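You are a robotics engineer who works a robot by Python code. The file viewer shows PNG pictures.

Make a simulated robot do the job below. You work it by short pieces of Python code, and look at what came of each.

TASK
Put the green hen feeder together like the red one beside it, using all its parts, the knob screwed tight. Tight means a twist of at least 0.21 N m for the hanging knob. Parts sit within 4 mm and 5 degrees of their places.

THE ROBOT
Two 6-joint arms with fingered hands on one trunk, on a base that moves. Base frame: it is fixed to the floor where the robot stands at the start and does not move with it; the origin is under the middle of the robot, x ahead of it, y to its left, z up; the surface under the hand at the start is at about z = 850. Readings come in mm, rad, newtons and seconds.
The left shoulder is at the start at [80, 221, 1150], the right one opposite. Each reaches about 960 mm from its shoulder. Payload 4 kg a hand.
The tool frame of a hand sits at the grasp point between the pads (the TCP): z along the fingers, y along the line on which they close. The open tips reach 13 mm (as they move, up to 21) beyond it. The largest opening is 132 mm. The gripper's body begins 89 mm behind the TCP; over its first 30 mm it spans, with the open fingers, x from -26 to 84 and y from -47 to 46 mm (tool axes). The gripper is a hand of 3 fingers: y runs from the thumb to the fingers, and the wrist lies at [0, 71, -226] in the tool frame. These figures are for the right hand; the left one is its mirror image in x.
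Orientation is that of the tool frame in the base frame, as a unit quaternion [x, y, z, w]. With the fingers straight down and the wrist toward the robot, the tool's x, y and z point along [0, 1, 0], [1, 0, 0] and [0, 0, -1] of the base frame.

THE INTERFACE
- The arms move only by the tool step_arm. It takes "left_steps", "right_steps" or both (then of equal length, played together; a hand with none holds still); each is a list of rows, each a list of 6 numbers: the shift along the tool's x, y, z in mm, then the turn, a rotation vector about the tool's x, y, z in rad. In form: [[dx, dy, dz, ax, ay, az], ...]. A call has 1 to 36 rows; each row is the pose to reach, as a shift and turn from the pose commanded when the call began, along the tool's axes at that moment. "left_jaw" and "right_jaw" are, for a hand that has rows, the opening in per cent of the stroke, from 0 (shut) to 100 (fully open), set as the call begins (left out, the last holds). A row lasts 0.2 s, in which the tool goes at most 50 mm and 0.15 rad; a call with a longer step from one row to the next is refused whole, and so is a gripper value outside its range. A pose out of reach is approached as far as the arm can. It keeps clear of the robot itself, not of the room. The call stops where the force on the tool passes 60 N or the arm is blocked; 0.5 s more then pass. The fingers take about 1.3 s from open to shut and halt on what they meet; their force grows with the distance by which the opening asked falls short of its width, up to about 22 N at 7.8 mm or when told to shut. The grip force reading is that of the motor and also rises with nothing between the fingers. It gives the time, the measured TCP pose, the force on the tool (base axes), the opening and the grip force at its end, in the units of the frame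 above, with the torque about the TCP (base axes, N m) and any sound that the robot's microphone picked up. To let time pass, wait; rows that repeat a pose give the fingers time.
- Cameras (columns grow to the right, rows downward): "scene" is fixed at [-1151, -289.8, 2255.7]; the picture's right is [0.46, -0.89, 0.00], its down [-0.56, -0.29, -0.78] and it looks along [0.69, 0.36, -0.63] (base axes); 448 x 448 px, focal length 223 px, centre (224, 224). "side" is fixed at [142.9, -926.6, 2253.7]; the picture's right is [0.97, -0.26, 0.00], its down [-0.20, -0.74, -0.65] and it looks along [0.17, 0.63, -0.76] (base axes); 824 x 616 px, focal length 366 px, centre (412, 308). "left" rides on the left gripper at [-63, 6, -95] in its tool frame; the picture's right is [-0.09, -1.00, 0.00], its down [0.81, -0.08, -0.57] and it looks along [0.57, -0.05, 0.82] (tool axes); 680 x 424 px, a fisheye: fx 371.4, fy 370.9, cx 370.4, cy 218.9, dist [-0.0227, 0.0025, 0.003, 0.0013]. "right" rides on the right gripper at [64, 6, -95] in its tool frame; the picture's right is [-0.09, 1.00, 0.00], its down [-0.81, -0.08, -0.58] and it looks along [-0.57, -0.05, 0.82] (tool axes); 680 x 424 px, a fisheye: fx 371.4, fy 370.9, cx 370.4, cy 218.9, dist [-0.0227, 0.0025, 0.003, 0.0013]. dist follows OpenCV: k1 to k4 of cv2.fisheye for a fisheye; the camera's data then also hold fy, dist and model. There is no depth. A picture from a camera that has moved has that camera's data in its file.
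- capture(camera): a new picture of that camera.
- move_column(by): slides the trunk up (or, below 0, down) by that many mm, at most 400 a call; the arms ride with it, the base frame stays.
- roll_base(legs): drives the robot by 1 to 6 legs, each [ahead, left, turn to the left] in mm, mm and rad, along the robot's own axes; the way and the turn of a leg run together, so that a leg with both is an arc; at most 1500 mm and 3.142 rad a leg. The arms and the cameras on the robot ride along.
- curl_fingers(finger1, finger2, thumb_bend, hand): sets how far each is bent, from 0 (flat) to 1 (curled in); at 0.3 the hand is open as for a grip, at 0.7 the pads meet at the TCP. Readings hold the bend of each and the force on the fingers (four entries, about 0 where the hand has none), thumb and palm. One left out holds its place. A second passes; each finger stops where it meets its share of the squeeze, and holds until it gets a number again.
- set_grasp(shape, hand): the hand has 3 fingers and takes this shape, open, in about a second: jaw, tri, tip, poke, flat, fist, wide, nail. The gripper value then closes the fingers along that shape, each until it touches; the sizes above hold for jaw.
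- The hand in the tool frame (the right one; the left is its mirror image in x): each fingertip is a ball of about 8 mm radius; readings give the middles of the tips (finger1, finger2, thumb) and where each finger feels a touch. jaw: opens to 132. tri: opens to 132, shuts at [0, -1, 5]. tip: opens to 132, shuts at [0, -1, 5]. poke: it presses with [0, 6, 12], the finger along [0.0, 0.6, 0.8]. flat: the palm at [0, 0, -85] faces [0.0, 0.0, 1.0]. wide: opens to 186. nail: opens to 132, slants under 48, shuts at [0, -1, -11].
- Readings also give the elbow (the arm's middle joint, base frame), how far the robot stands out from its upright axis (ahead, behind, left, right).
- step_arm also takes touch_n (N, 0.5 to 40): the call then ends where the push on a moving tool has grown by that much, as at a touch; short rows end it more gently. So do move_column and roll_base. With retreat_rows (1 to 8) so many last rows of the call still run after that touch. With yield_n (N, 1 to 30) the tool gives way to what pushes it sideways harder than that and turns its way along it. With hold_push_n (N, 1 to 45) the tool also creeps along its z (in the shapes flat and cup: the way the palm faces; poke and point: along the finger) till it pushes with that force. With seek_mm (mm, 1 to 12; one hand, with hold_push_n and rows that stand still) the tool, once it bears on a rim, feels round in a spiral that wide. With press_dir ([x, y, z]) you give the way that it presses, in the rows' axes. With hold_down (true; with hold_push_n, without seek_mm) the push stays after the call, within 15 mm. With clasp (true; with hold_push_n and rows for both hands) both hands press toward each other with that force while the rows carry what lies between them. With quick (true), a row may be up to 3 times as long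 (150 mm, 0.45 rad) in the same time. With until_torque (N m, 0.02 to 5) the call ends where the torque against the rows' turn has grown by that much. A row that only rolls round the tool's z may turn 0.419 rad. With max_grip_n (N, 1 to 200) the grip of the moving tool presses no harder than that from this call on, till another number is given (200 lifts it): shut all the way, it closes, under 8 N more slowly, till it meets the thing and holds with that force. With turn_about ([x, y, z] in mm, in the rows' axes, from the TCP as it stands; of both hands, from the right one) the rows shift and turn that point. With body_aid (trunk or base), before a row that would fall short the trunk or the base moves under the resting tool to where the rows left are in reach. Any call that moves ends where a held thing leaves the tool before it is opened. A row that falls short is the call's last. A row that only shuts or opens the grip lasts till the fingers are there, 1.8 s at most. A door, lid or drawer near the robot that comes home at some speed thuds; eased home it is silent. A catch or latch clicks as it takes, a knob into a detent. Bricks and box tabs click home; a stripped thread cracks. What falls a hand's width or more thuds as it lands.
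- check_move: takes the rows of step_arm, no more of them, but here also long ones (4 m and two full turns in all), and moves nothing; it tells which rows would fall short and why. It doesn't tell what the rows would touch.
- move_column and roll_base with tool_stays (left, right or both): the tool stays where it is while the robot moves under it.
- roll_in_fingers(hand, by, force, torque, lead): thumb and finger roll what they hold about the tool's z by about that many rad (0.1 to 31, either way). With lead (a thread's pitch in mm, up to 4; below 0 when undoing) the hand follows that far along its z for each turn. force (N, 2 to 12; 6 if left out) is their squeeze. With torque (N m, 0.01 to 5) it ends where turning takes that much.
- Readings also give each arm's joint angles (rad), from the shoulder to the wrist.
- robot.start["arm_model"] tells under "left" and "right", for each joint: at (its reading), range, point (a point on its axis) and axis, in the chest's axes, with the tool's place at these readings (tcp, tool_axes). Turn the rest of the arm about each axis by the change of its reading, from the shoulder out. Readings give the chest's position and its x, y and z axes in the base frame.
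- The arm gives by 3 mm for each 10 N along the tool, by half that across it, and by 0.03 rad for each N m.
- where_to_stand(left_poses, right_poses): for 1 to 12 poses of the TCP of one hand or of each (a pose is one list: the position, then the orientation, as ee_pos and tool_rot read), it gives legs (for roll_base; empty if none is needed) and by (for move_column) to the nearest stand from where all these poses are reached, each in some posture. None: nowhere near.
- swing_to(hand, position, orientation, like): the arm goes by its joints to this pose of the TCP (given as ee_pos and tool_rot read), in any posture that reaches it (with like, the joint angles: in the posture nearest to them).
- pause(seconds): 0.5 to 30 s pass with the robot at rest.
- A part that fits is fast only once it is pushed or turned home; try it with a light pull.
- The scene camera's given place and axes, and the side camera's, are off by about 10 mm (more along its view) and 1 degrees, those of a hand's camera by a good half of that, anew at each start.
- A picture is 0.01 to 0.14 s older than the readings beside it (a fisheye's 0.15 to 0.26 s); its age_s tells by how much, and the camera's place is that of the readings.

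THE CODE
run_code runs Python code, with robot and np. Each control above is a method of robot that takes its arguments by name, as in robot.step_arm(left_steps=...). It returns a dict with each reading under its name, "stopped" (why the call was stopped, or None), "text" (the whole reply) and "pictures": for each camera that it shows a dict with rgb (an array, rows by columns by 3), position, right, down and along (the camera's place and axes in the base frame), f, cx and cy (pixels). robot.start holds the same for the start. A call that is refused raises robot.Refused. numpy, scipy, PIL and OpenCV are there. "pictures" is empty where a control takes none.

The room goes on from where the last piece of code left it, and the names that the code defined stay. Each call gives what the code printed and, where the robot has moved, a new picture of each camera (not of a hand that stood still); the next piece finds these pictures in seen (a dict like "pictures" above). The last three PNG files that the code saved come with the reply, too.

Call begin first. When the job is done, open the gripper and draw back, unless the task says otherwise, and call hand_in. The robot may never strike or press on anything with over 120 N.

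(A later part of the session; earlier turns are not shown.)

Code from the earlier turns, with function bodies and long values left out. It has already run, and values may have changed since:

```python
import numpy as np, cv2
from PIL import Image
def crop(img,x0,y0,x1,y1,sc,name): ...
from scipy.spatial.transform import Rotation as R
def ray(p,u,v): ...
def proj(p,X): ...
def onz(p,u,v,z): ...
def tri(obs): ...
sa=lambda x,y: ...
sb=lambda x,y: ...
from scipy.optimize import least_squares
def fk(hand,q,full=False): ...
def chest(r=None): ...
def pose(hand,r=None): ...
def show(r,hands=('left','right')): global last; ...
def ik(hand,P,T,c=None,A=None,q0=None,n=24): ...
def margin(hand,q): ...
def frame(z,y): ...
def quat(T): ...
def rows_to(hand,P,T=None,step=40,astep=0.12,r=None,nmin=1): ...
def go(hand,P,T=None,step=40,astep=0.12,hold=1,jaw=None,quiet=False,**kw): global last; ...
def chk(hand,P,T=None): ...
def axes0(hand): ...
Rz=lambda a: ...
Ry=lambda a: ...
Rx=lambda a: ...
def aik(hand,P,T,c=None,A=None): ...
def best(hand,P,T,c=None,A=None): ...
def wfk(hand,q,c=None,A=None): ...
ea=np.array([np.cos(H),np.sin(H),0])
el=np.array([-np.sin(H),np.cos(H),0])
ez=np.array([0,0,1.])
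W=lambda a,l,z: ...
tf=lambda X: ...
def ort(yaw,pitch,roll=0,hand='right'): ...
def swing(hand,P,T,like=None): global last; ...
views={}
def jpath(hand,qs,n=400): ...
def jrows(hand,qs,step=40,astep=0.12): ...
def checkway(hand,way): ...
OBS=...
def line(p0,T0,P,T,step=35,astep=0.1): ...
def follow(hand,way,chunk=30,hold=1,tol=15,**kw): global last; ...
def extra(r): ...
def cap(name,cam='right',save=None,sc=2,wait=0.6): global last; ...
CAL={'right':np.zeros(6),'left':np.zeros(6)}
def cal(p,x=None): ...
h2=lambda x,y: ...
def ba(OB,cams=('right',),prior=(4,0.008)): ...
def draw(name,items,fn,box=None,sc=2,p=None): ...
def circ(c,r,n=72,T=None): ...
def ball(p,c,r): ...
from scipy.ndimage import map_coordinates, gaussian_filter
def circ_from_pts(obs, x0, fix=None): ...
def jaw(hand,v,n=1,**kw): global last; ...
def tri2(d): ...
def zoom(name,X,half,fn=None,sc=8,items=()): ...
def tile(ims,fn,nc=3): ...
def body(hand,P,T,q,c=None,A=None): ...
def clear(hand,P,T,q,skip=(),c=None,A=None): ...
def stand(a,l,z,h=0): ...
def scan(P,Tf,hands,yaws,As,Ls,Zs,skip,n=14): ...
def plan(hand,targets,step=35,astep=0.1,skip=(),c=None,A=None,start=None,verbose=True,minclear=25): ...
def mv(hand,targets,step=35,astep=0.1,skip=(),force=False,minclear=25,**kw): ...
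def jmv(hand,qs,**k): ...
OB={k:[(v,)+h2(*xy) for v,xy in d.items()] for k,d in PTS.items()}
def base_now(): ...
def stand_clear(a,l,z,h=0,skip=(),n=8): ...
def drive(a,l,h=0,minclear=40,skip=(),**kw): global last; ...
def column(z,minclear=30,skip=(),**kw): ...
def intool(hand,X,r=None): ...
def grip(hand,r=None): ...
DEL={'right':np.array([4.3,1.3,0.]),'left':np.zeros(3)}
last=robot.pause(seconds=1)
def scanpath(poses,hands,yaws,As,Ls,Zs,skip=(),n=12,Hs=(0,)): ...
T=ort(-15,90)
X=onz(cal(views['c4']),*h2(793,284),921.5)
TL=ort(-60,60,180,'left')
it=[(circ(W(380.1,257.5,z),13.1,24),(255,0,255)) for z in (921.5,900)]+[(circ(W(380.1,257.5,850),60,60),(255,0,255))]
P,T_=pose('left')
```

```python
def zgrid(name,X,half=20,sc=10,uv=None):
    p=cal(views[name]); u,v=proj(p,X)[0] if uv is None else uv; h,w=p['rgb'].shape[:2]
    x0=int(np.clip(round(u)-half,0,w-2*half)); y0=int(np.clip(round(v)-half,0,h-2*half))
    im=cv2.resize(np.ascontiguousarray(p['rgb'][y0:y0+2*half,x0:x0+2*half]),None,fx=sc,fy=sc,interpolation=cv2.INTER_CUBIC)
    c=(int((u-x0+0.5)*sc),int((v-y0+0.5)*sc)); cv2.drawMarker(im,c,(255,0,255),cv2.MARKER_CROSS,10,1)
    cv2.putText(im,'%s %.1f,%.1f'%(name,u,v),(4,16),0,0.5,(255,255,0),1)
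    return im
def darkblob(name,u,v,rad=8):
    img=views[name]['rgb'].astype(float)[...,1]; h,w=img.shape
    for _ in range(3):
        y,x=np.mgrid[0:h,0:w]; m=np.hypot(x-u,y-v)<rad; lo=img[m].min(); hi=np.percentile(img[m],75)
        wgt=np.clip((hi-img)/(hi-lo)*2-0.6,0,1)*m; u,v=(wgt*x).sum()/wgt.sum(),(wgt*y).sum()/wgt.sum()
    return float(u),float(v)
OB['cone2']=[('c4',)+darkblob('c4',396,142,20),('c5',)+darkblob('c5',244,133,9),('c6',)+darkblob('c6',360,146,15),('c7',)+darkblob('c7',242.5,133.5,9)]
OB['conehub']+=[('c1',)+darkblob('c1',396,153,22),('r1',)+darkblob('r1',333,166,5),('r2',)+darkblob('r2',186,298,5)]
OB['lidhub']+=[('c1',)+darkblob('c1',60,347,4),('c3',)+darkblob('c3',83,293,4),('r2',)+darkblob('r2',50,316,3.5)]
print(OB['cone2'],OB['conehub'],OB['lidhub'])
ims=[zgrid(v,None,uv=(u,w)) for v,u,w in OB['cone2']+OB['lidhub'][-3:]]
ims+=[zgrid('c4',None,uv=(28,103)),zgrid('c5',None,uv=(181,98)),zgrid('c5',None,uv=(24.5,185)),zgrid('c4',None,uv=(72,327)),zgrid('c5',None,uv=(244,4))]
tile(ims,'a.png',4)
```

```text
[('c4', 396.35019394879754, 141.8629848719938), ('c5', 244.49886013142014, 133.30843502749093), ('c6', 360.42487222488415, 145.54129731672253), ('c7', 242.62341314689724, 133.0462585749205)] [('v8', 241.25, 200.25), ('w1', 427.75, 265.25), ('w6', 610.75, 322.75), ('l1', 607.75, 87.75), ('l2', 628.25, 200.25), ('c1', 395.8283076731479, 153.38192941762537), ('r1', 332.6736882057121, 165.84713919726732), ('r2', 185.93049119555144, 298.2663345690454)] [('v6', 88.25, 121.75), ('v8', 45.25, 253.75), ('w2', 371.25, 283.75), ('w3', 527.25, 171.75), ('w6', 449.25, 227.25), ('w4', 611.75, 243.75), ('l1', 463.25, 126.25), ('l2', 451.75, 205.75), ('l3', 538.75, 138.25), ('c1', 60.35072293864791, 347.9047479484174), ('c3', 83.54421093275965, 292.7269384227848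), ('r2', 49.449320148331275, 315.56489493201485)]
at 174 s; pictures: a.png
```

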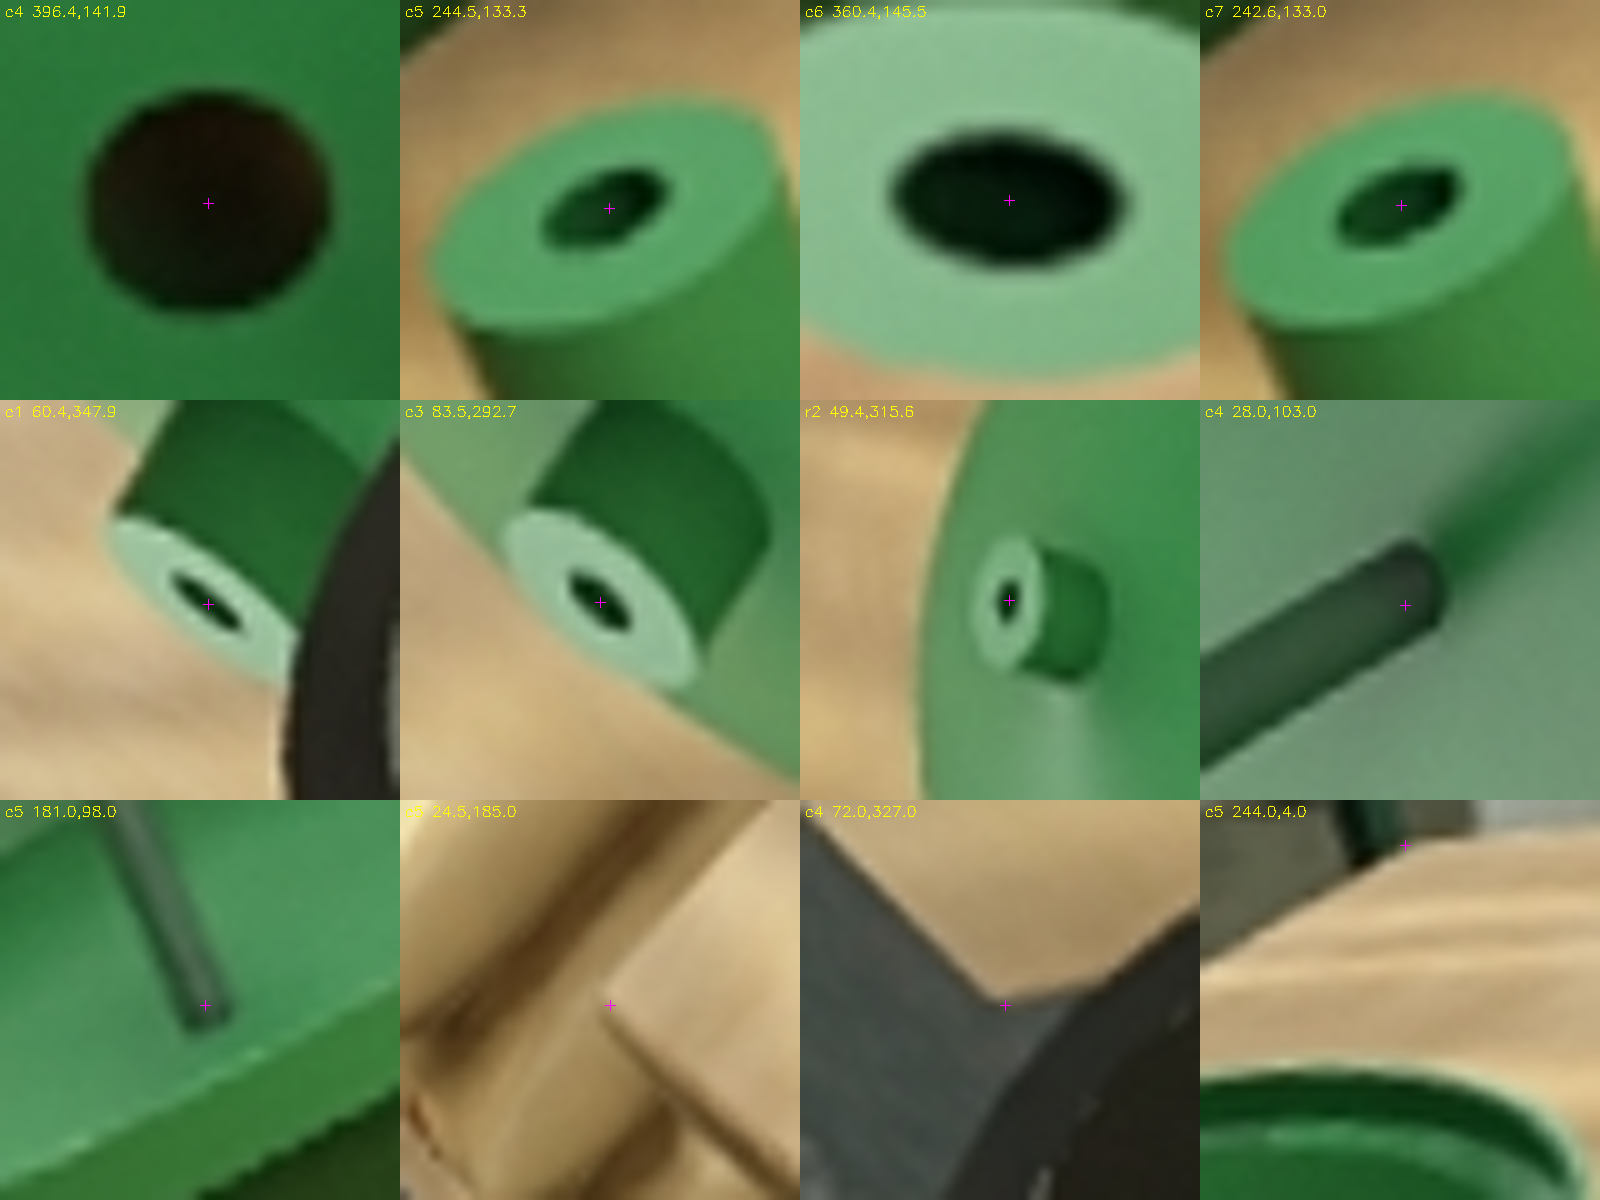

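```python
OB['rodbase']+=[('c4',28.8,101.2),('c5',181.3,99.3)]
OB['cornerNL']+=[('c4',71.2,326.8),('c5',23.2,184.6)]
OB['cornerFL']+=[('c5',244.5,3.8),('r1',68.2,189.5)]
def ba2(OB,sp=0.7,sr=0.002,spx=0.5,extra_res=None,verbose=True):
    names=list(OB); vs=sorted({v for o in OB.values() for v,_,_ in o}); vi={v:i for i,v in enumerate(vs)}
    X0=np.concatenate([tri([(cal(views[v]),u,w) for v,u,w in OB[k]])[0] for k in names]); n0=12; n1=n0+6*len(vs)
    byv={v:[(i,u,w) for i,k in enumerate(names) for vv,u,w in OB[k] if vv==v] for v in vs}
    def res(x):
        cx={'right':x[:6],'left':x[6:12]}; X=x[n1:].reshape(-1,3); out=[]
        for v in vs:
            d=x[n0+6*vi[v]:n0+6*vi[v]+6]; p=cal(views[v],cx[views[v]['cam']]+d); o=np.array(byv[v])
            out.append(((proj(p,X[o[:,0].astype(int)])-o[:,1:])/spx).ravel()); out.append(np.r_[d[:3]/sp,d[3:]/sr])
        out.append(np.r_[x[:3]/15,x[3:6]/0.012,x[6:9]/15,x[9:12]/0.012])
        if extra_res: out.append(extra_res(cx,dict(zip(names,X))))
        return np.concatenate(out)
    o=least_squares(res,np.r_[CAL['right'],CAL['left'],np.zeros(6*len(vs)),X0],x_scale='jac',loss='soft_l1',f_scale=2)
    x=o.x; c={'right':x[:6],'left':x[6:12]}; X=dict(zip(names,x[n1:].reshape(-1,3)))
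    cov=np.linalg.inv(o.jac.T@o.jac); sd=np.sqrt(np.diag(cov))
    if verbose:
        print('cost',o.cost,'n',len(o.fun)-len(x))
        for i,h in enumerate(c): print(h,c[h][:3],np.degrees(c[h][3:]),'sd',sd[6*i:6*i+3])
        for k in names: print(k,tf(X[k]))
        print({v:(np.round(x[n0+6*vi[v]:n0+6*vi[v]+3],1).tolist(),np.round(np.degrees(x[n0+6*vi[v]+3:n0+6*vi[v]+6]),2).tolist()) for v in vs})
    return c,X
c_,X_=ba2(OB)
```

```text
cost 25.632309765806898 n 116
right [-9.14 -1.76 21.96] [-0.58  0.22  0.14] sd [0.56 0.62 0.7 ]
left [ 2.36 -9.48  3.86] [-0.17 -0.55  0.63] sd [0.65 0.71 1.01]
rodtop [ 491.35  497.74 1137.74]
rodbase [491.14 497.79 852.05]
lidhub [759.04 365.82 903.13]
conehub [803.94 -14.81 920.55]
cornerFL [887.23 714.48 848.39]
cornerNL [272.26 713.1  848.99]
leg [1138.23 2075.33    8.71]
pallet [ 196.63 2021.33    5.32]
pallet2 [ 544.34 2007.5    14.62]
cone2 [376.83 258.11 920.67]
{'c1': ([-0.0, 0.1, 0.2], [0.01, 0.02, 0.03]), 'c3': ([-0.0, -0.1, -0.0], [0.01, -0.01, 0.01]), 'c4': ([0.2, -0.1, -0.2], [0.02, 0.01, -0.04]), 'c5': ([-0.2, 0.3, -0.0], [-0.07, 0.02, 0.04]), 'c6': ([0.1, -0.1, -0.0], [0.01, 0.01, 0.0]), 'c7': ([0.1, -0.2, 0.0], [0.02, 0.01, 0.01]), 'l1': ([0.1, -0.2, -0.1], [0.07, 0.06, 0.03]), 'l2': ([-0.2, -0.4, -0.0], [-0.04, -0.07, -0.01]), 'l3': ([-0.0, 0.6, 0.1], [-0.04, -0.01, -0.0]), 'r1': ([0.2, 0.0, -0.1], [-0.01, 0.01, 0.01]), 'r2': ([0.4, 0.0, 0.1], [-0.0, 0.1, 0.0]), 'v6': ([-0.3, 0.1, -0.3], [0.0, -0.12, -0.03]), 'v8': ([-0.2, -0.2, -0.0], [0.05, -0.03, 0.06]), 'w1': ([-0.1, 0.1, -0.2], [-0.03, -0.08, -0.01]), 'w2': ([0.4, 0.3, 0.2], [-0.07, 0.03, -0.09]), 'w3': ([-0.1, -0.5, -0.1], [0.04, 0.0, 0.06]), 'w4': ([-0.7, -0.6, -0.1], [0.04, 0.05, -0.04]), 'w5': ([0.1, -0.3, -0.2], [-0.09, 0.04, -0.01]), 'w6': ([0.3, 1.2,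 0.7], [0.07, -0.04, -0.0])}
at 174 s; pictures: none, as the robot has not moved
```

```python
CAL.update(c_); DEL['right']=np.zeros(3)
P2,T2=views['c2']['tool']
X=onz(cal(views['c2']),*h2(832,473),920.6); print('hub in tool (touch said -4.3,2)',T2.T@(X-P2))
hub=X_['cone2']; ha_,hl_,hz_=tf(hub)
it=[(circ(W(ha_,hl_,z),13.1,24),(255,0,255)) for z in (hz_,hz_-21)]+[(circ(W(ha_,hl_,850),60,60),(255,0,255))]
P,T_=pose('left')
draw('c6',it+[(ball(cal(views['c6']),P+T_@np.array(t),8),(255,255,0)) for t in last['left_fingertips']],'a.png',box=(150,0,570,300),sc=3)
Pr,Tr=pose('right')
draw('c7',it+[(ball(cal(views['c7']),P+T_@np.array(t),8),(255,255,0)) for t in last['left_fingertips']]+[(ball(cal(views['c7']),Pr+Tr@np.array(t),8),(0,255,255)) for t in last['right_fingertips']],'b.png',box=(100,0,400,280),sc=4)
```

```text
hub in tool (touch said -4.3,2) [-3.95  3.45 -2.4 ]
at 174 s; pictures: a.png, b.png
```

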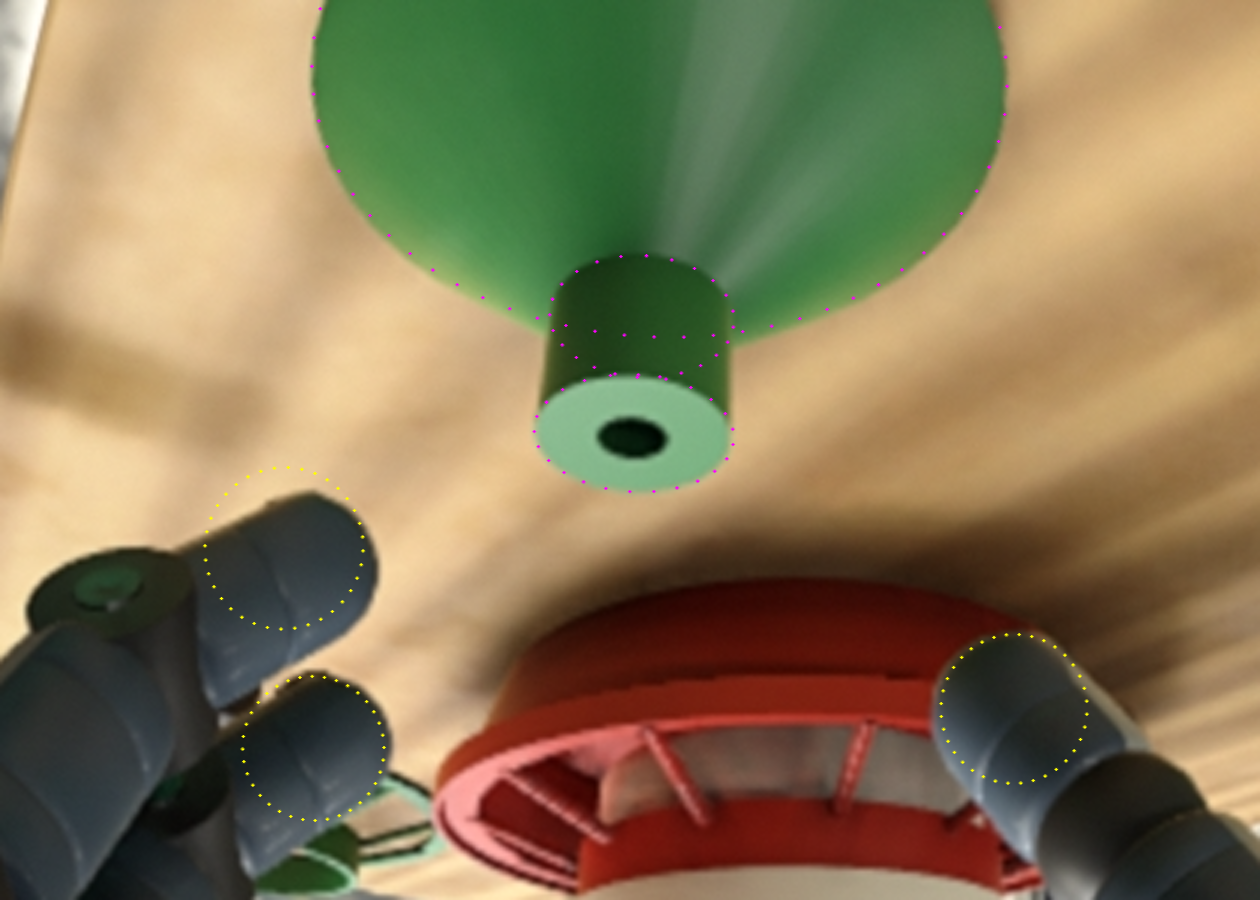

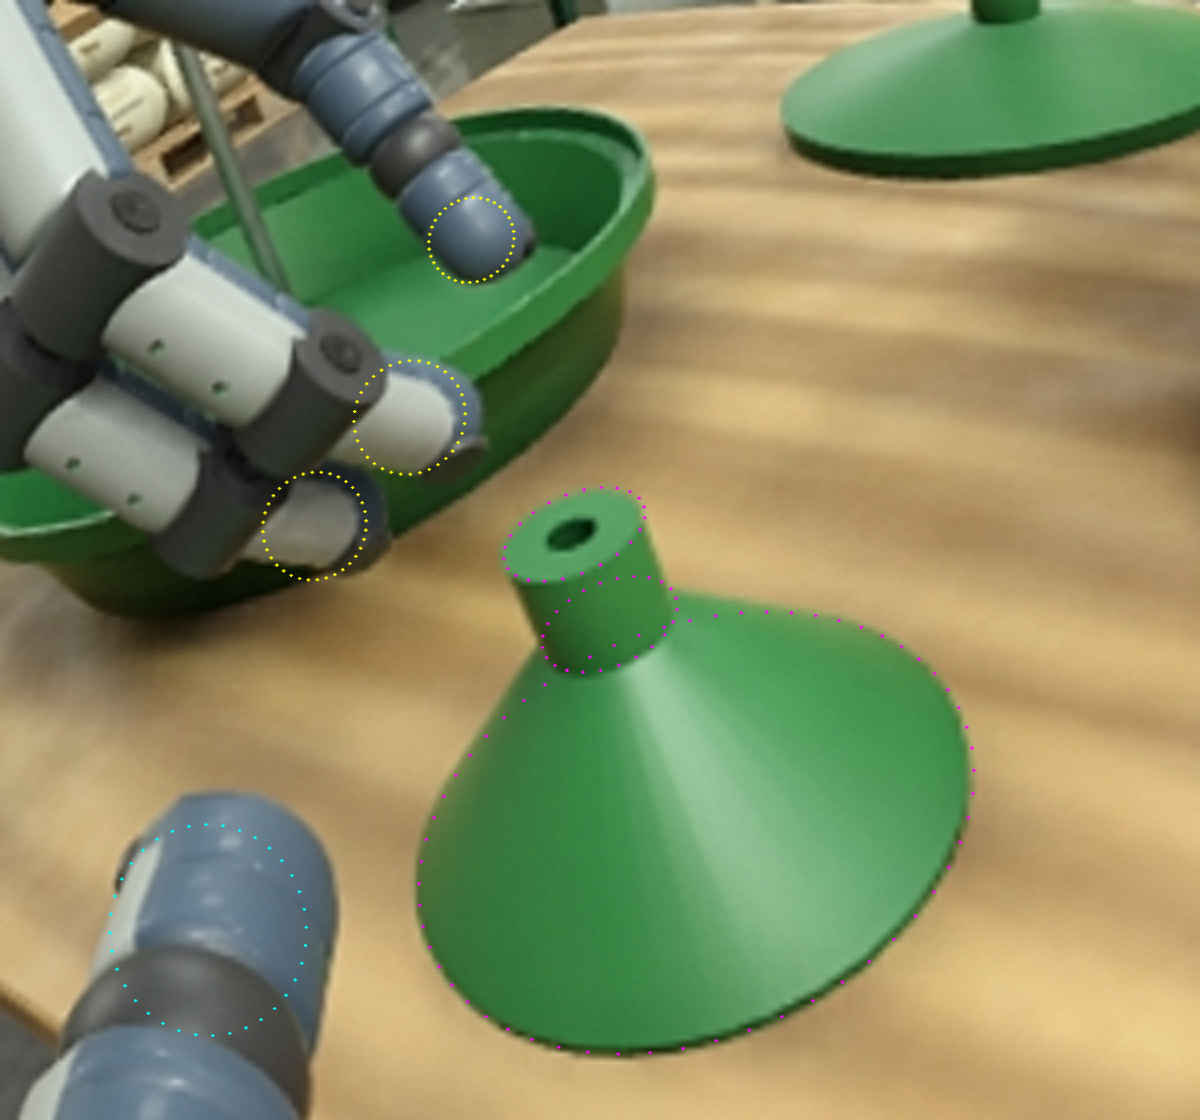

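```python
def settle(hand,P,T,tol=0.8,n=3,**kw):
    global last
    for i in range(n):
        last=robot.pause(seconds=0.5); p,t=pose(hand); e=np.array(P)-p; w=R.from_matrix(t.T@T).as_rotvec()
        if np.linalg.norm(e)<tol and np.linalg.norm(w)<0.006: break
        row=np.r_[t.T@e,w].tolist(); last=robot.step_arm(**{hand+'_steps':[row,row]},**kw)
    last=robot.pause(seconds=0.5); p,t=pose(hand); print('settle err',tf(p-P),np.degrees(R.from_matrix(T.T@t).as_rotvec()))
Pg=W(ha_,hl_,911)-TL@np.array([0,1.5,5.3])
mv('left',[(Pg,TL)],step=12,skip=('cone',)); settle('left',Pg,TL)
jaw('left',27)
cap('c8','left',save='a.png'); cap('c9','right'); crop(views['c9']['rgb'],150,30,350,200,6,'b.png')
```

```text
plan left n 5 ok True margin 1.09 jump 0.06 clear (88, 'cam', 'table') q [-0.74  0.23  0.    1.12 -0.76 -0.81 -1.3 ]
t 175.0 stopped None base [183.6, 393.8, -0.796] chest z 1578.2
  left [449.3, -87.5, 916.0] [-0.584, 0.77, -0.156, -0.206] F [-0.1, -0.1, -0.5] T [0.02, -0.02, -0.01] w 59.0 g 0.0 q [-0.745, 0.229, 0.0, 1.127, -0.757, -0.813, -1.3]
settle err [-0.17 -0.1  -0.59] [-0.1  -0.06  0.12]
left jaw 27 w 34.8 g 0.0 tips [[-12.5, 24.9, 4.8], [12.3, 25.1, 5.6], [0.1, -26.5, 4.0]] ff [0.0, 0.0, 0.1, 0.0, 0.1, 0.0] bend [0.6, 0.6, 0.59] F [0.4, 1.1, 0.8] ["left joints allow a turn about the tool's z of: [0.698, -5.061]"]
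at 180 s; pictures: scene, left, side, a.png, b.png
```

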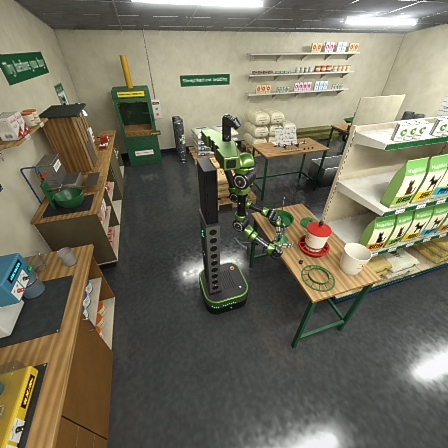

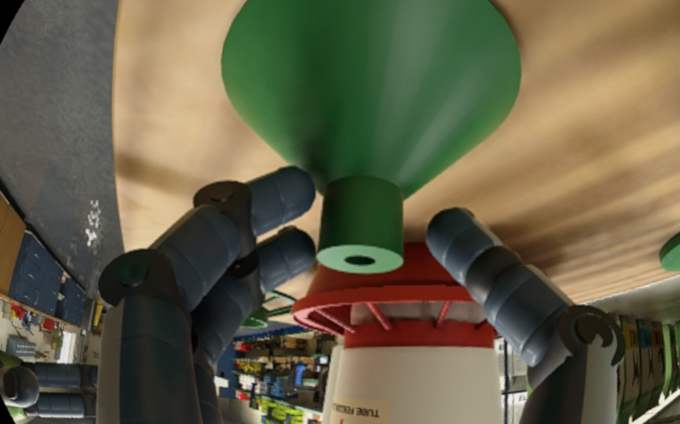

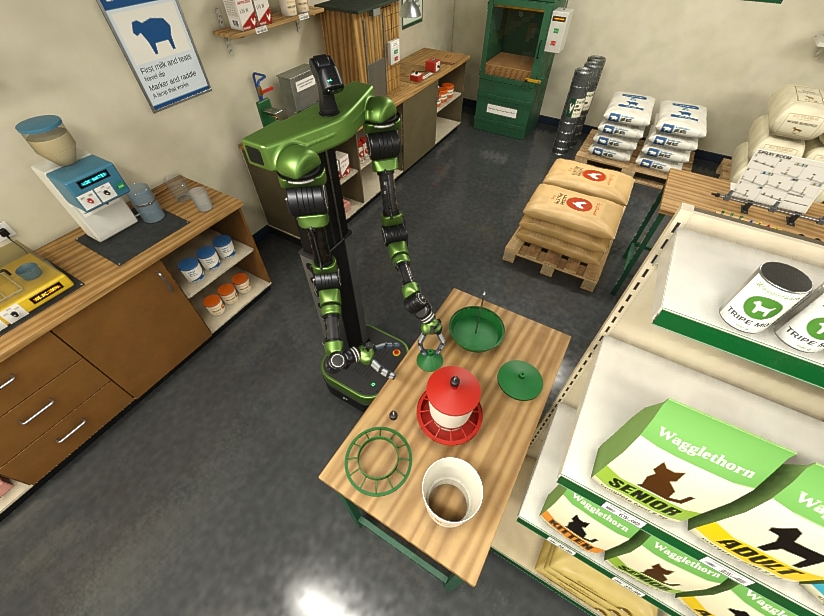

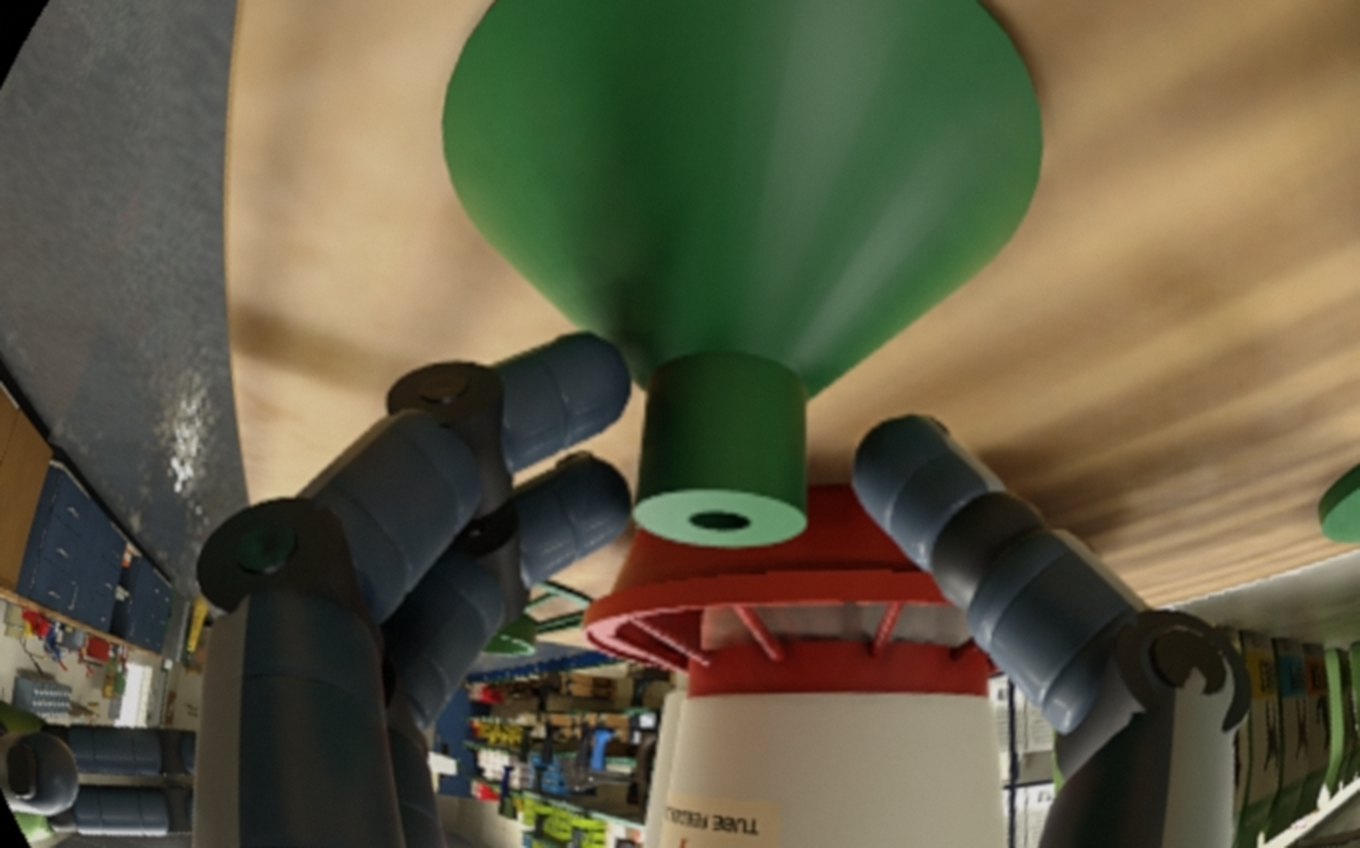

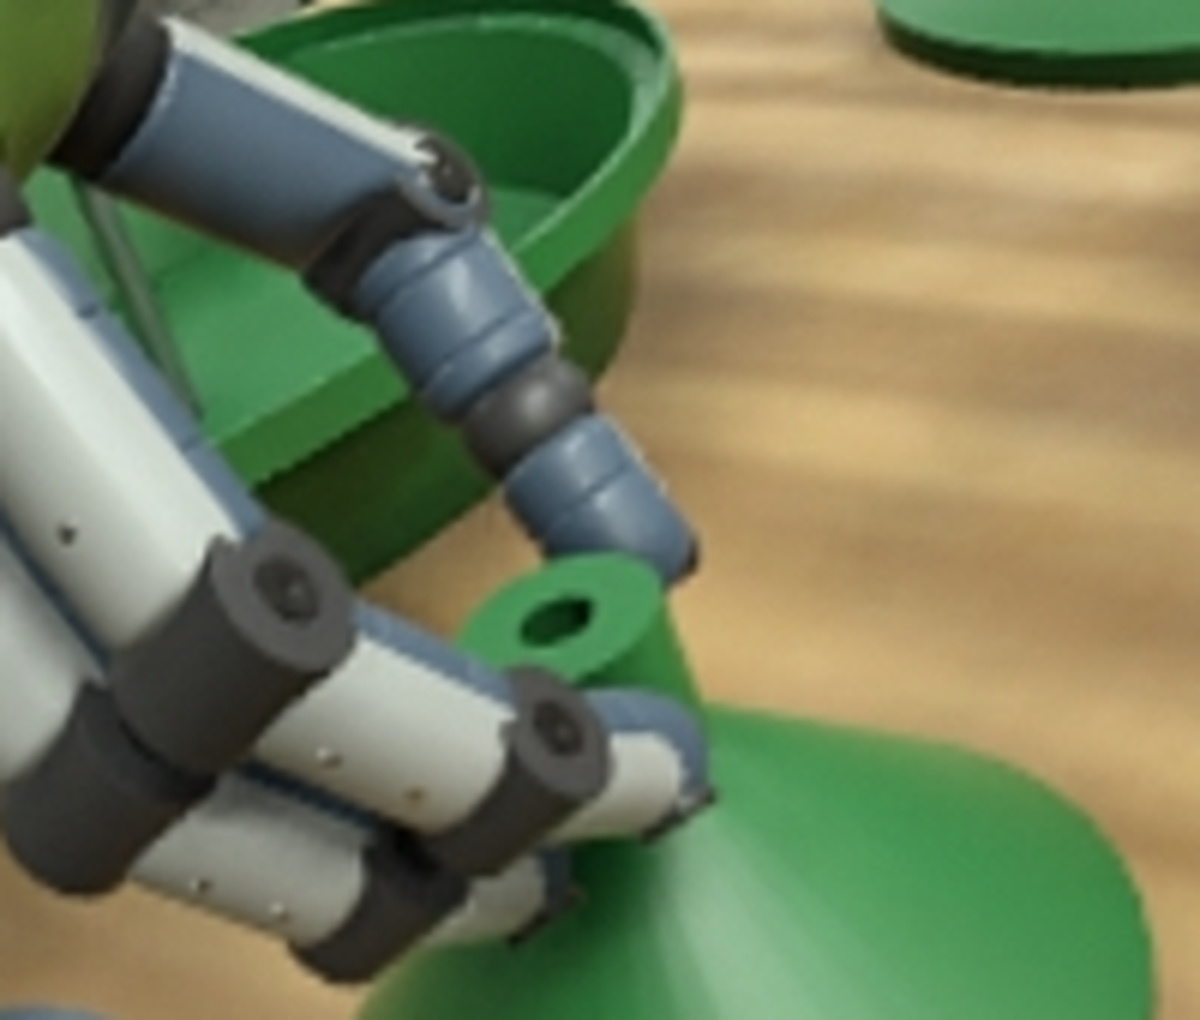

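```python
jaw('left',0,n=3,max_grip_n=9); last=robot.pause(seconds=1); grip('left')
cap('c10','left')
P,_=pose('left'); mv('left',[(P+ez*30,TL)],step=8,skip=('cone',)); last=robot.pause(seconds=1.5); grip('left')
cap('c11','left',save='a.png'); cap('c12','right'); crop(views['c12']['rgb'],120,0,400,260,4,'b.png')
```

```text
left jaw 0 w 17.6 g 5.7 tips [[-12.1, 18.9, 4.8], [12.0, 15.9, 4.6], [0.5, -18.2, 4.0]] ff [4.3, 2.4, 0.0, 0.1, 6.1, 0.0] bend [0.64, 0.65, 0.65] F [-0.5, 0.1, 1.4] ["left joints allow a turn about the tool's z of: [0.698, -5.061]"]
left w 17.2 g 5.7 tips [[-12.1, 18.9, 4.8], [12.0, 15.9, 4.6], [0.5, -18.2, 4.0]] ff [4.3, 2.5, 0.1, 0.0, 6.4, 0.0] touch [[-10.8, 14.6, 10.1], [8.5, 10.8, 3.5], [-0.4, -11.8, 3.9]] F [-0.01, -0.06, 0.47] T [0.06, 0.04, 0.02]
plan left n 4 ok True margin 1.12 jump 0.03 clear (93, 'cam', 'pan') q [-0.74  0.2   0.    1.25 -0.7  -0.88 -1.39]
t 184.4 stopped None base [183.6, 393.8, -0.796] chest z 1578.2
  left [451.2, -86.0, 945.2] [-0.584, 0.77, -0.156, -0.206] F [-0.1, 0.5, -0.3] T [-0.01, -0.01, 0.04] w 17.2 g 6.4 q [-0.742, 0.199, 0.0, 1.257, -0.698, -0.887, -1.393]
left w 17.2 g 6.4 tips [[-12.1, 18.9, 4.8], [12.0, 15.9, 4.6], [-0.6, -17.5, 4.3]] ff [3.0, 2.5, 0.0, 0.1, 6.0, 0.1] touch [[-7.8, 12.5, 7.5], [7.9, 10.7, 3.0], [0.3, -10.8, 4.1]] F [0.06, 0.03, -0.46] T [0.02, -0.02, 0.01]
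at 187 s; pictures: scene, left, side, a.png, b.png
```

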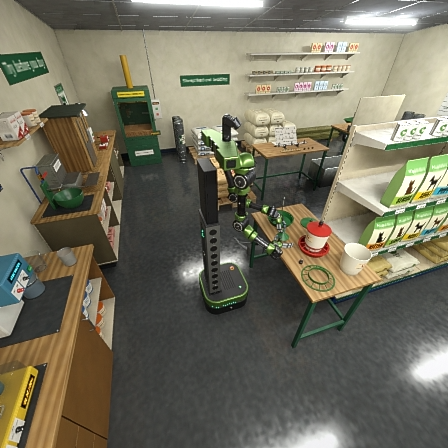

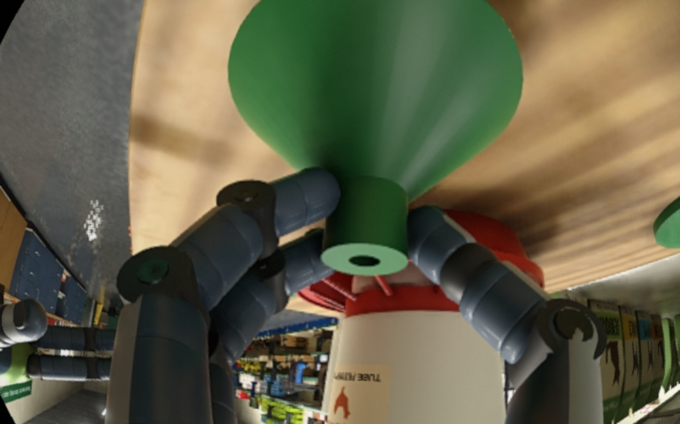

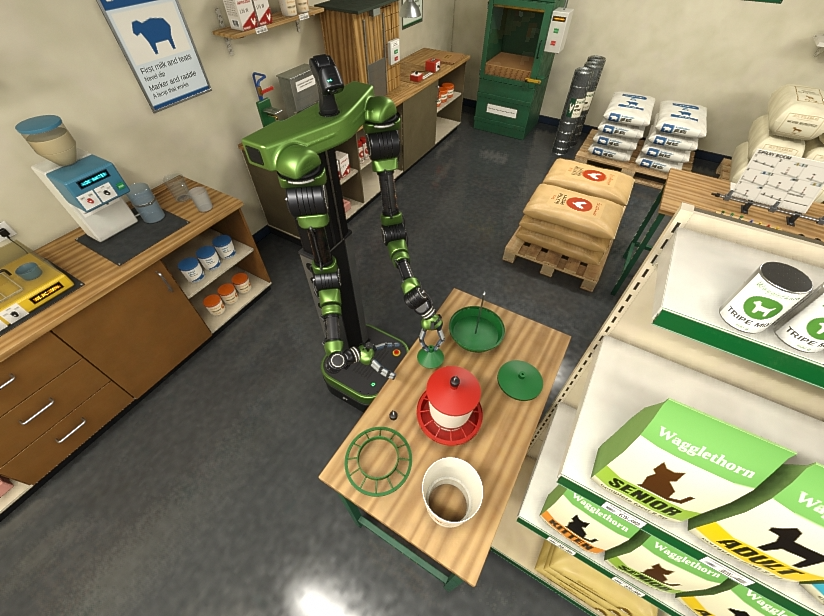

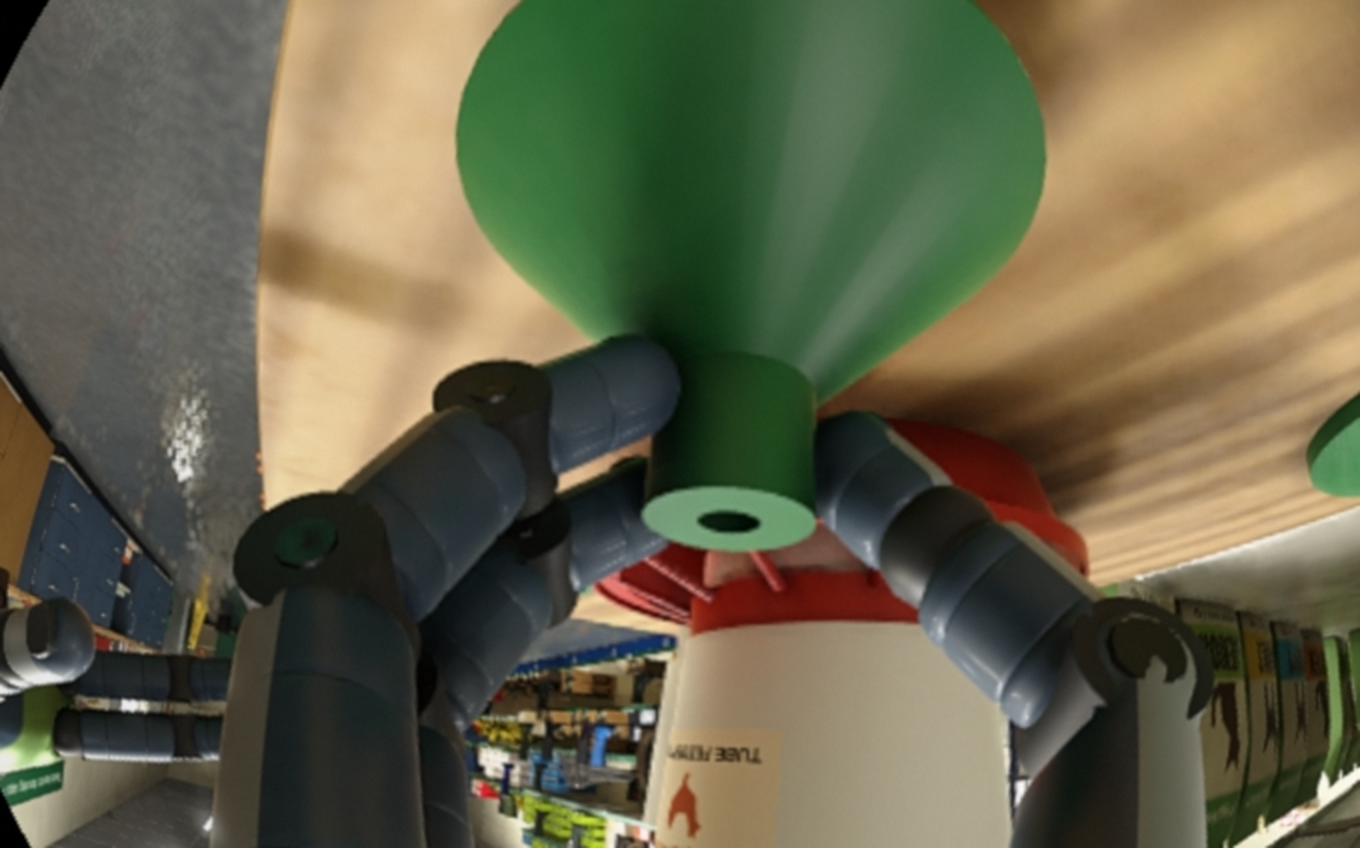

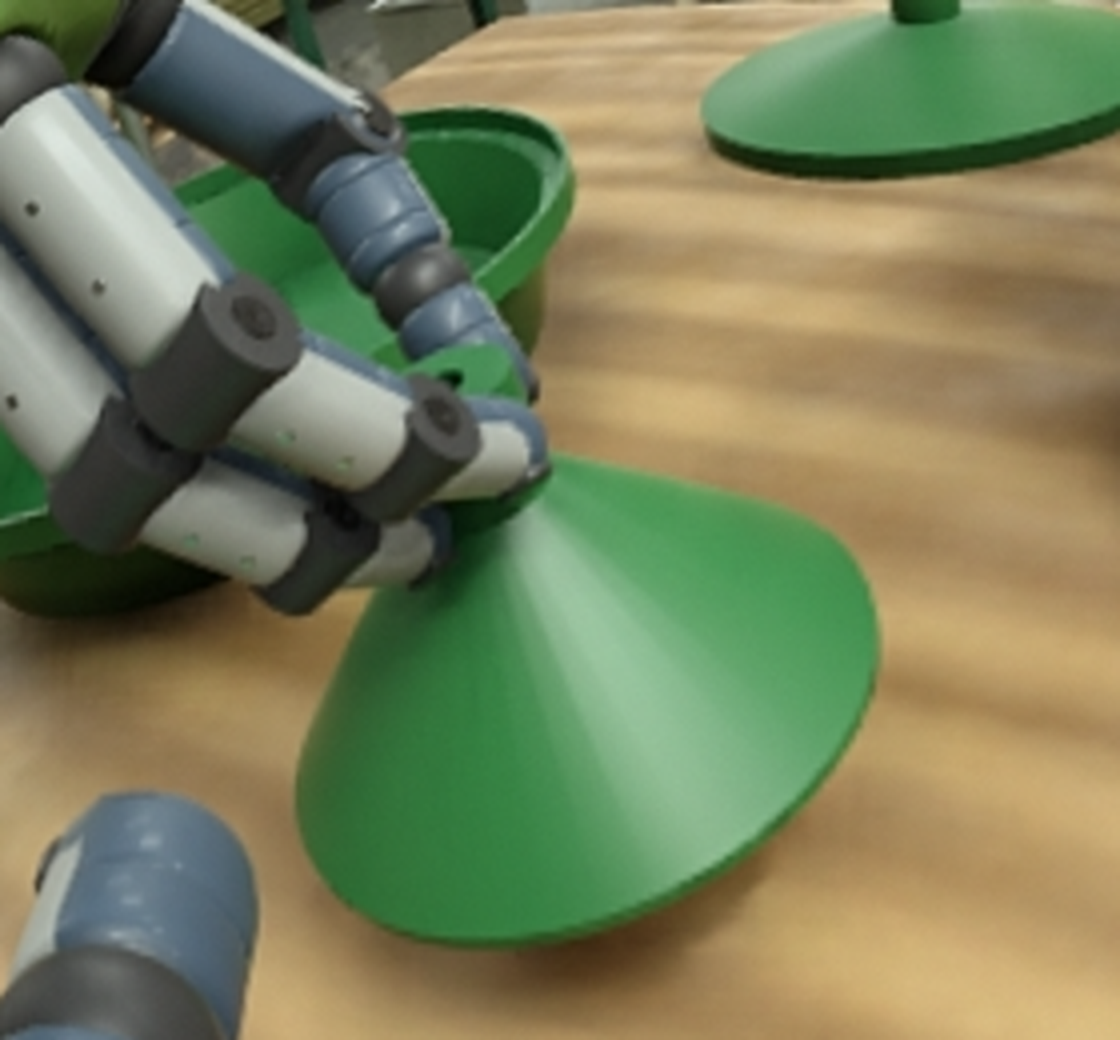

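```python
def chan(p,kind):
    key='_ch_'+kind
    if key not in p:
        I=p['rgb'].astype(float)
        if kind=='green': c=(I[...,1]-I[...,0])/(I.sum(2)+30)*300
        elif kind=='lum': c=I.mean(2)
        elif kind=='blue': c=I[...,2]
        elif kind=='red': c=(I[...,0]-I[...,1])/(I.sum(2)+30)*300
        p[key]=gaussian_filter(c,0.7)
    return p[key]
def axisT(n):
    return frame(n,ea*0.3+el) 
def edges(name,c,n,r,kind,sign,search=5,N=120,sel=None,thr=3):
    # edge points near the projected circle; sign: +1 value rises outward, -1 falls outward, 0 any
    views[name].setdefault('_k',0); I=chan(views[name],kind); p=cal(views[name]); X=circ(c,r,N,axisT(n)); U=proj(p,X); Uo=proj(p,circ(c,r+0.3,N,axisT(n)))
    t=np.roll(U,-1,0)-np.roll(U,1,0); nn=np.stack([t[:,1],-t[:,0]],1); nn/=np.linalg.norm(nn,axis=1)[:,None]; nn*=np.sign(((Uo-U)*nn).sum(1))[:,None]
    sgrid=np.arange(-search,search+0.01,0.25); out=[]; h,w=I.shape
    for i in range(N):
        if not(2+search<U[i,0]<w-3-search and 2+search<U[i,1]<h-3-search): continue
        if sel is not None and not sel(X[i],U[i],p): continue
        Q=U[i]+sgrid[:,None]*nn[i]; v=map_coordinates(I,[Q[:,1],Q[:,0]],order=3,prefilter=False); g=np.gradient(v,0.25)
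        g=np.abs(g) if sign==0 else g*sign; k=int(np.argmax(g))
        if g[k]<thr or k in(0,len(g)-1): continue
        dk=0.5*(g[k-1]-g[k+1])/(g[k-1]-2*g[k]+g[k+1]-1e-9); out.append(U[i]+(sgrid[k]+dk*0.25)*nn[i])
    return np.array(out).reshape(-1,2)
def cdist(p,c,n,r,E):
    U=proj(p,circ(c,r,360,axisT(n))); d=E[:,None]-U[None]; i=(d**2).sum(2).argmin(1)
    t=U[(i+1)%360]-U[i-1]; t/=np.linalg.norm(t,axis=1)[:,None]; e=E-U[i]; return e[:,0]*t[:,1]-e[:,1]*t[:,0]
def fitrev(specs,c0,n0=None,tilt=True,searches=(8,4,2.5),fixz=False,fn=None,box=None,sc=2,verbose=True):
    # specs: (view,h,r,kind,sign,sel); c = point on the axis at h=0
    n0=ez if n0 is None else n0; x=np.r_[tf(c0),tf(n0)[:2]/tf(n0)[2]*100]
    def un(x):
        n=W(x[3]/100,x[4]/100,1); return W(*x[:3]),n/np.linalg.norm(n)
    fr=[0,1]+([] if fixz else [2])+([3,4] if tilt else [])
    for s_ in searches:
        c,n=un(x); Es=[edges(v,c+n*h,n,r,k,sg,s_,sel=sel) for v,h,r,k,sg,sel in specs]; ps=[cal(views[sp[0]]) for sp in specs]
        def res(y):
            xx=x.copy(); xx[fr]=y; c,n=un(xx)
            return np.concatenate([cdist(p,c+n*sp[1],n,sp[2],E) for p,sp,E in zip(ps,specs,Es) if len(E)])
        o=least_squares(lambda d:res(x[fr]+d-1),np.ones(len(fr)),loss='cauchy',f_scale=0.5,diff_step=1e-2); x[fr]=x[fr]+o.x-1
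    c,n=un(x)
    if verbose: print('fit c',tf(c),'tilt deg (a,l)',np.degrees(np.arctan(x[3:]/100)),'n',[len(E) for E in Es],'med res',np.median(np.abs(o.fun)).round(2))
    if fn:
        ims=[]
        for v in dict.fromkeys(sp[0] for sp in specs):
            draw(v,[(circ(c+n*sp[1],sp[2],72,axisT(n)),(255,0,255)) for sp in specs],'tmp_.jpg',None,sc); im=np.array(Image.open('tmp_.jpg'))
            for sp,E in zip(specs,Es):
                if sp[0]==v:
                    for u,w in E: cv2.circle(im,(int((u+.5)*sc),int((w+.5)*sc)),1,(255,255,0),-1)
            ims.append(im)
        Image.fromarray(np.vstack(ims)).save(fn)
    return c,n
def near(c): return lambda X,U,p:(X-c)[:2]@(p['position']-c)[:2]>-0.1*np.linalg.norm((X-c)[:2])*np.linalg.norm((p['position']-c)[:2])
P,_=pose('left'); c0=W(ha_,hl_,850+30)
specs=[('c11',70.6,4.75,'lum',1,None),('c11',1,60,'green',-1,lambda X,U,p:U[1]<110),('c12',0,60,'green',-1,near(c0))]
c,n=fitrev(specs,c0+TL[:,2]*0,searches=(14,8,4,2.5),fn='a.png',sc=1.5)
print('top in tool',intool('left',c+n*70.6),'axis in tool',pose('left')[1].T@n)
```

```text
fit c [380.35 257.87 880.11] tilt deg (a,l) [-2.1  -0.17] n [120, 9, 62] med res 0.29
top in tool [ 5.48  1.75 -3.15] axis in tool [ 0.49  0.03 -0.87]
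at 187 s; pictures: a.png
```

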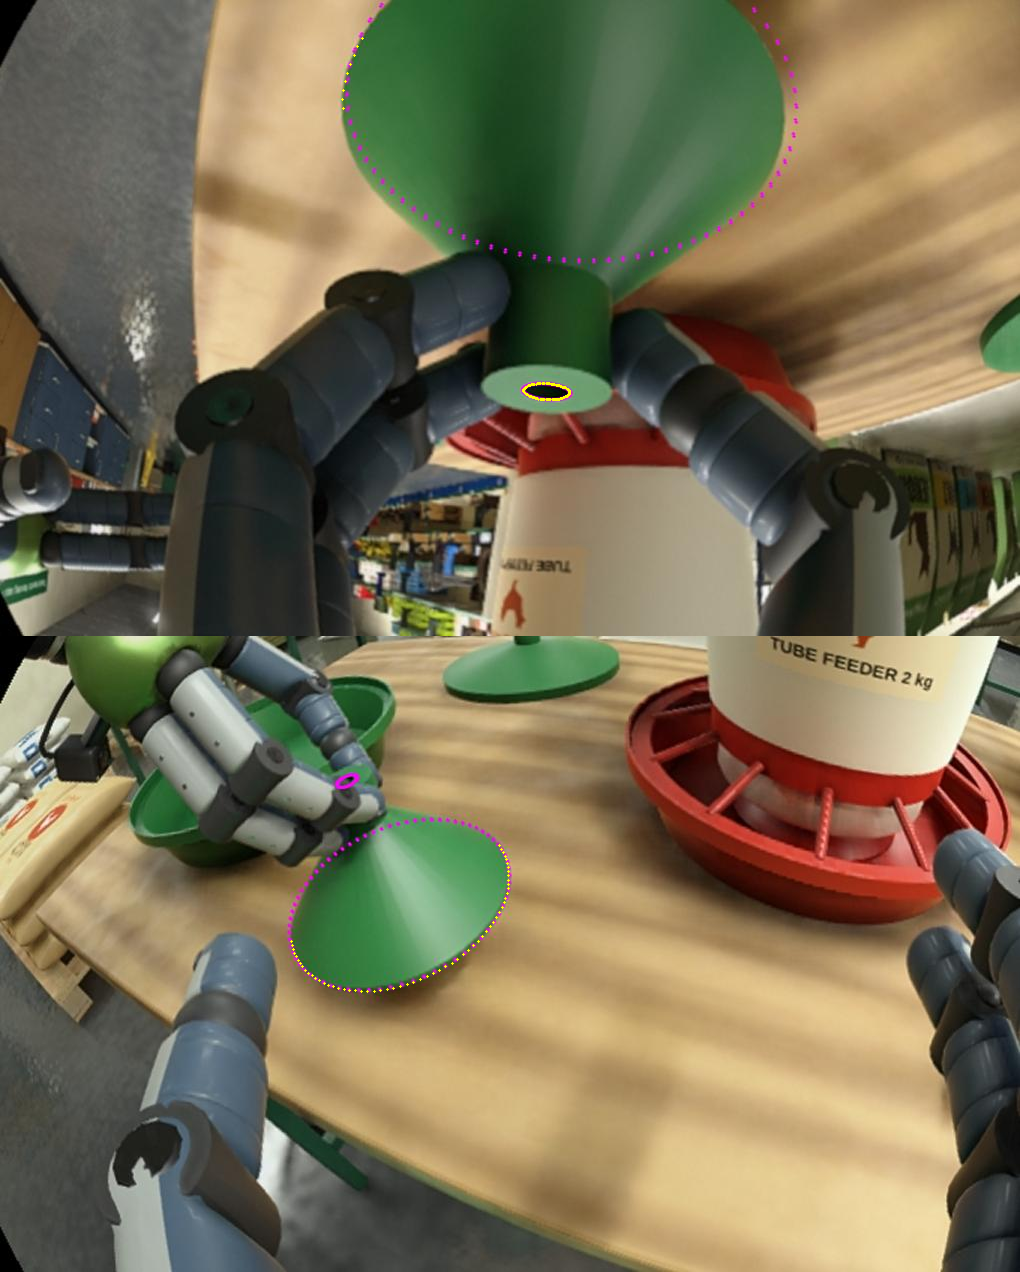

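```python
ROD=X_['rodtop'].copy(); ra_,rl_,rz_=tf(ROD)
del OBS['cone']
P,_=pose('left')
mv('left',[(W(380,258,1240),TL),(W(ra_-1,rl_+1,1235),TL)],step=25,minclear=15)
mv('right',[(W(290,200,1050),ort(25,0)),(W(375,425,1090),ort(30,-20))])
cap('d1','right',save='a.png'); cap('d2','left',save='b.png'); grip('left')
```

```text
plan left n 23 ok True margin 0.43 jump 0.08 clear (125, 'cam', 'pan') q [-0.14  0.35  0.    1.92 -0.1  -1.42 -2.31]
t 192.7 stopped None base [183.6, 393.8, -0.796] chest z 1577.5
  left [699.5, 2.1, 1235.2] [-0.587, 0.767, -0.157, -0.204] F [0.4, 0.2, -0.5] T [0.02, 0.0, -0.02] w 17.2 g 6.0 q [-0.147, 0.337, 0.0, 1.943, -0.105, -1.438, -2.304]
plan right n 11 ok True margin 0.11 jump 0.15 clear (111, 'fore', 'table') q [-0.24 -0.05  0.    1.15  2.08 -1.23 -0.87]
t 195.7 stopped None base [183.6, 393.8, -0.796] chest z 1577.5
  right [566.8, 32.3, 1090.5] [0.568, -0.079, 0.811, 0.113] F [-0.2, 0.5, -0.1] T [0.02, 0.03, -0.01] w 131.5 g 0.0 q [-0.25, -0.054, 0.0, 1.155, 2.098, -1.216, -0.876]
left w 17.2 g 6.2 tips [[-12.1, 18.9, 4.8], [12.0, 15.9, 4.6], [-0.6, -17.5, 4.3]] ff [3.1, 2.9, 0.1, 0.0, 5.9, 0.0] touch [[-8.3, 13.4, 7.7], [7.9, 12.2, 3.4], [-0.4, -9.5, 3.8]] F [0.06, 0.45, -0.11] T [-0.02, -0.01, -0.01]
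at 197 s; pictures: scene, right, left, side, a.png, b.png
```

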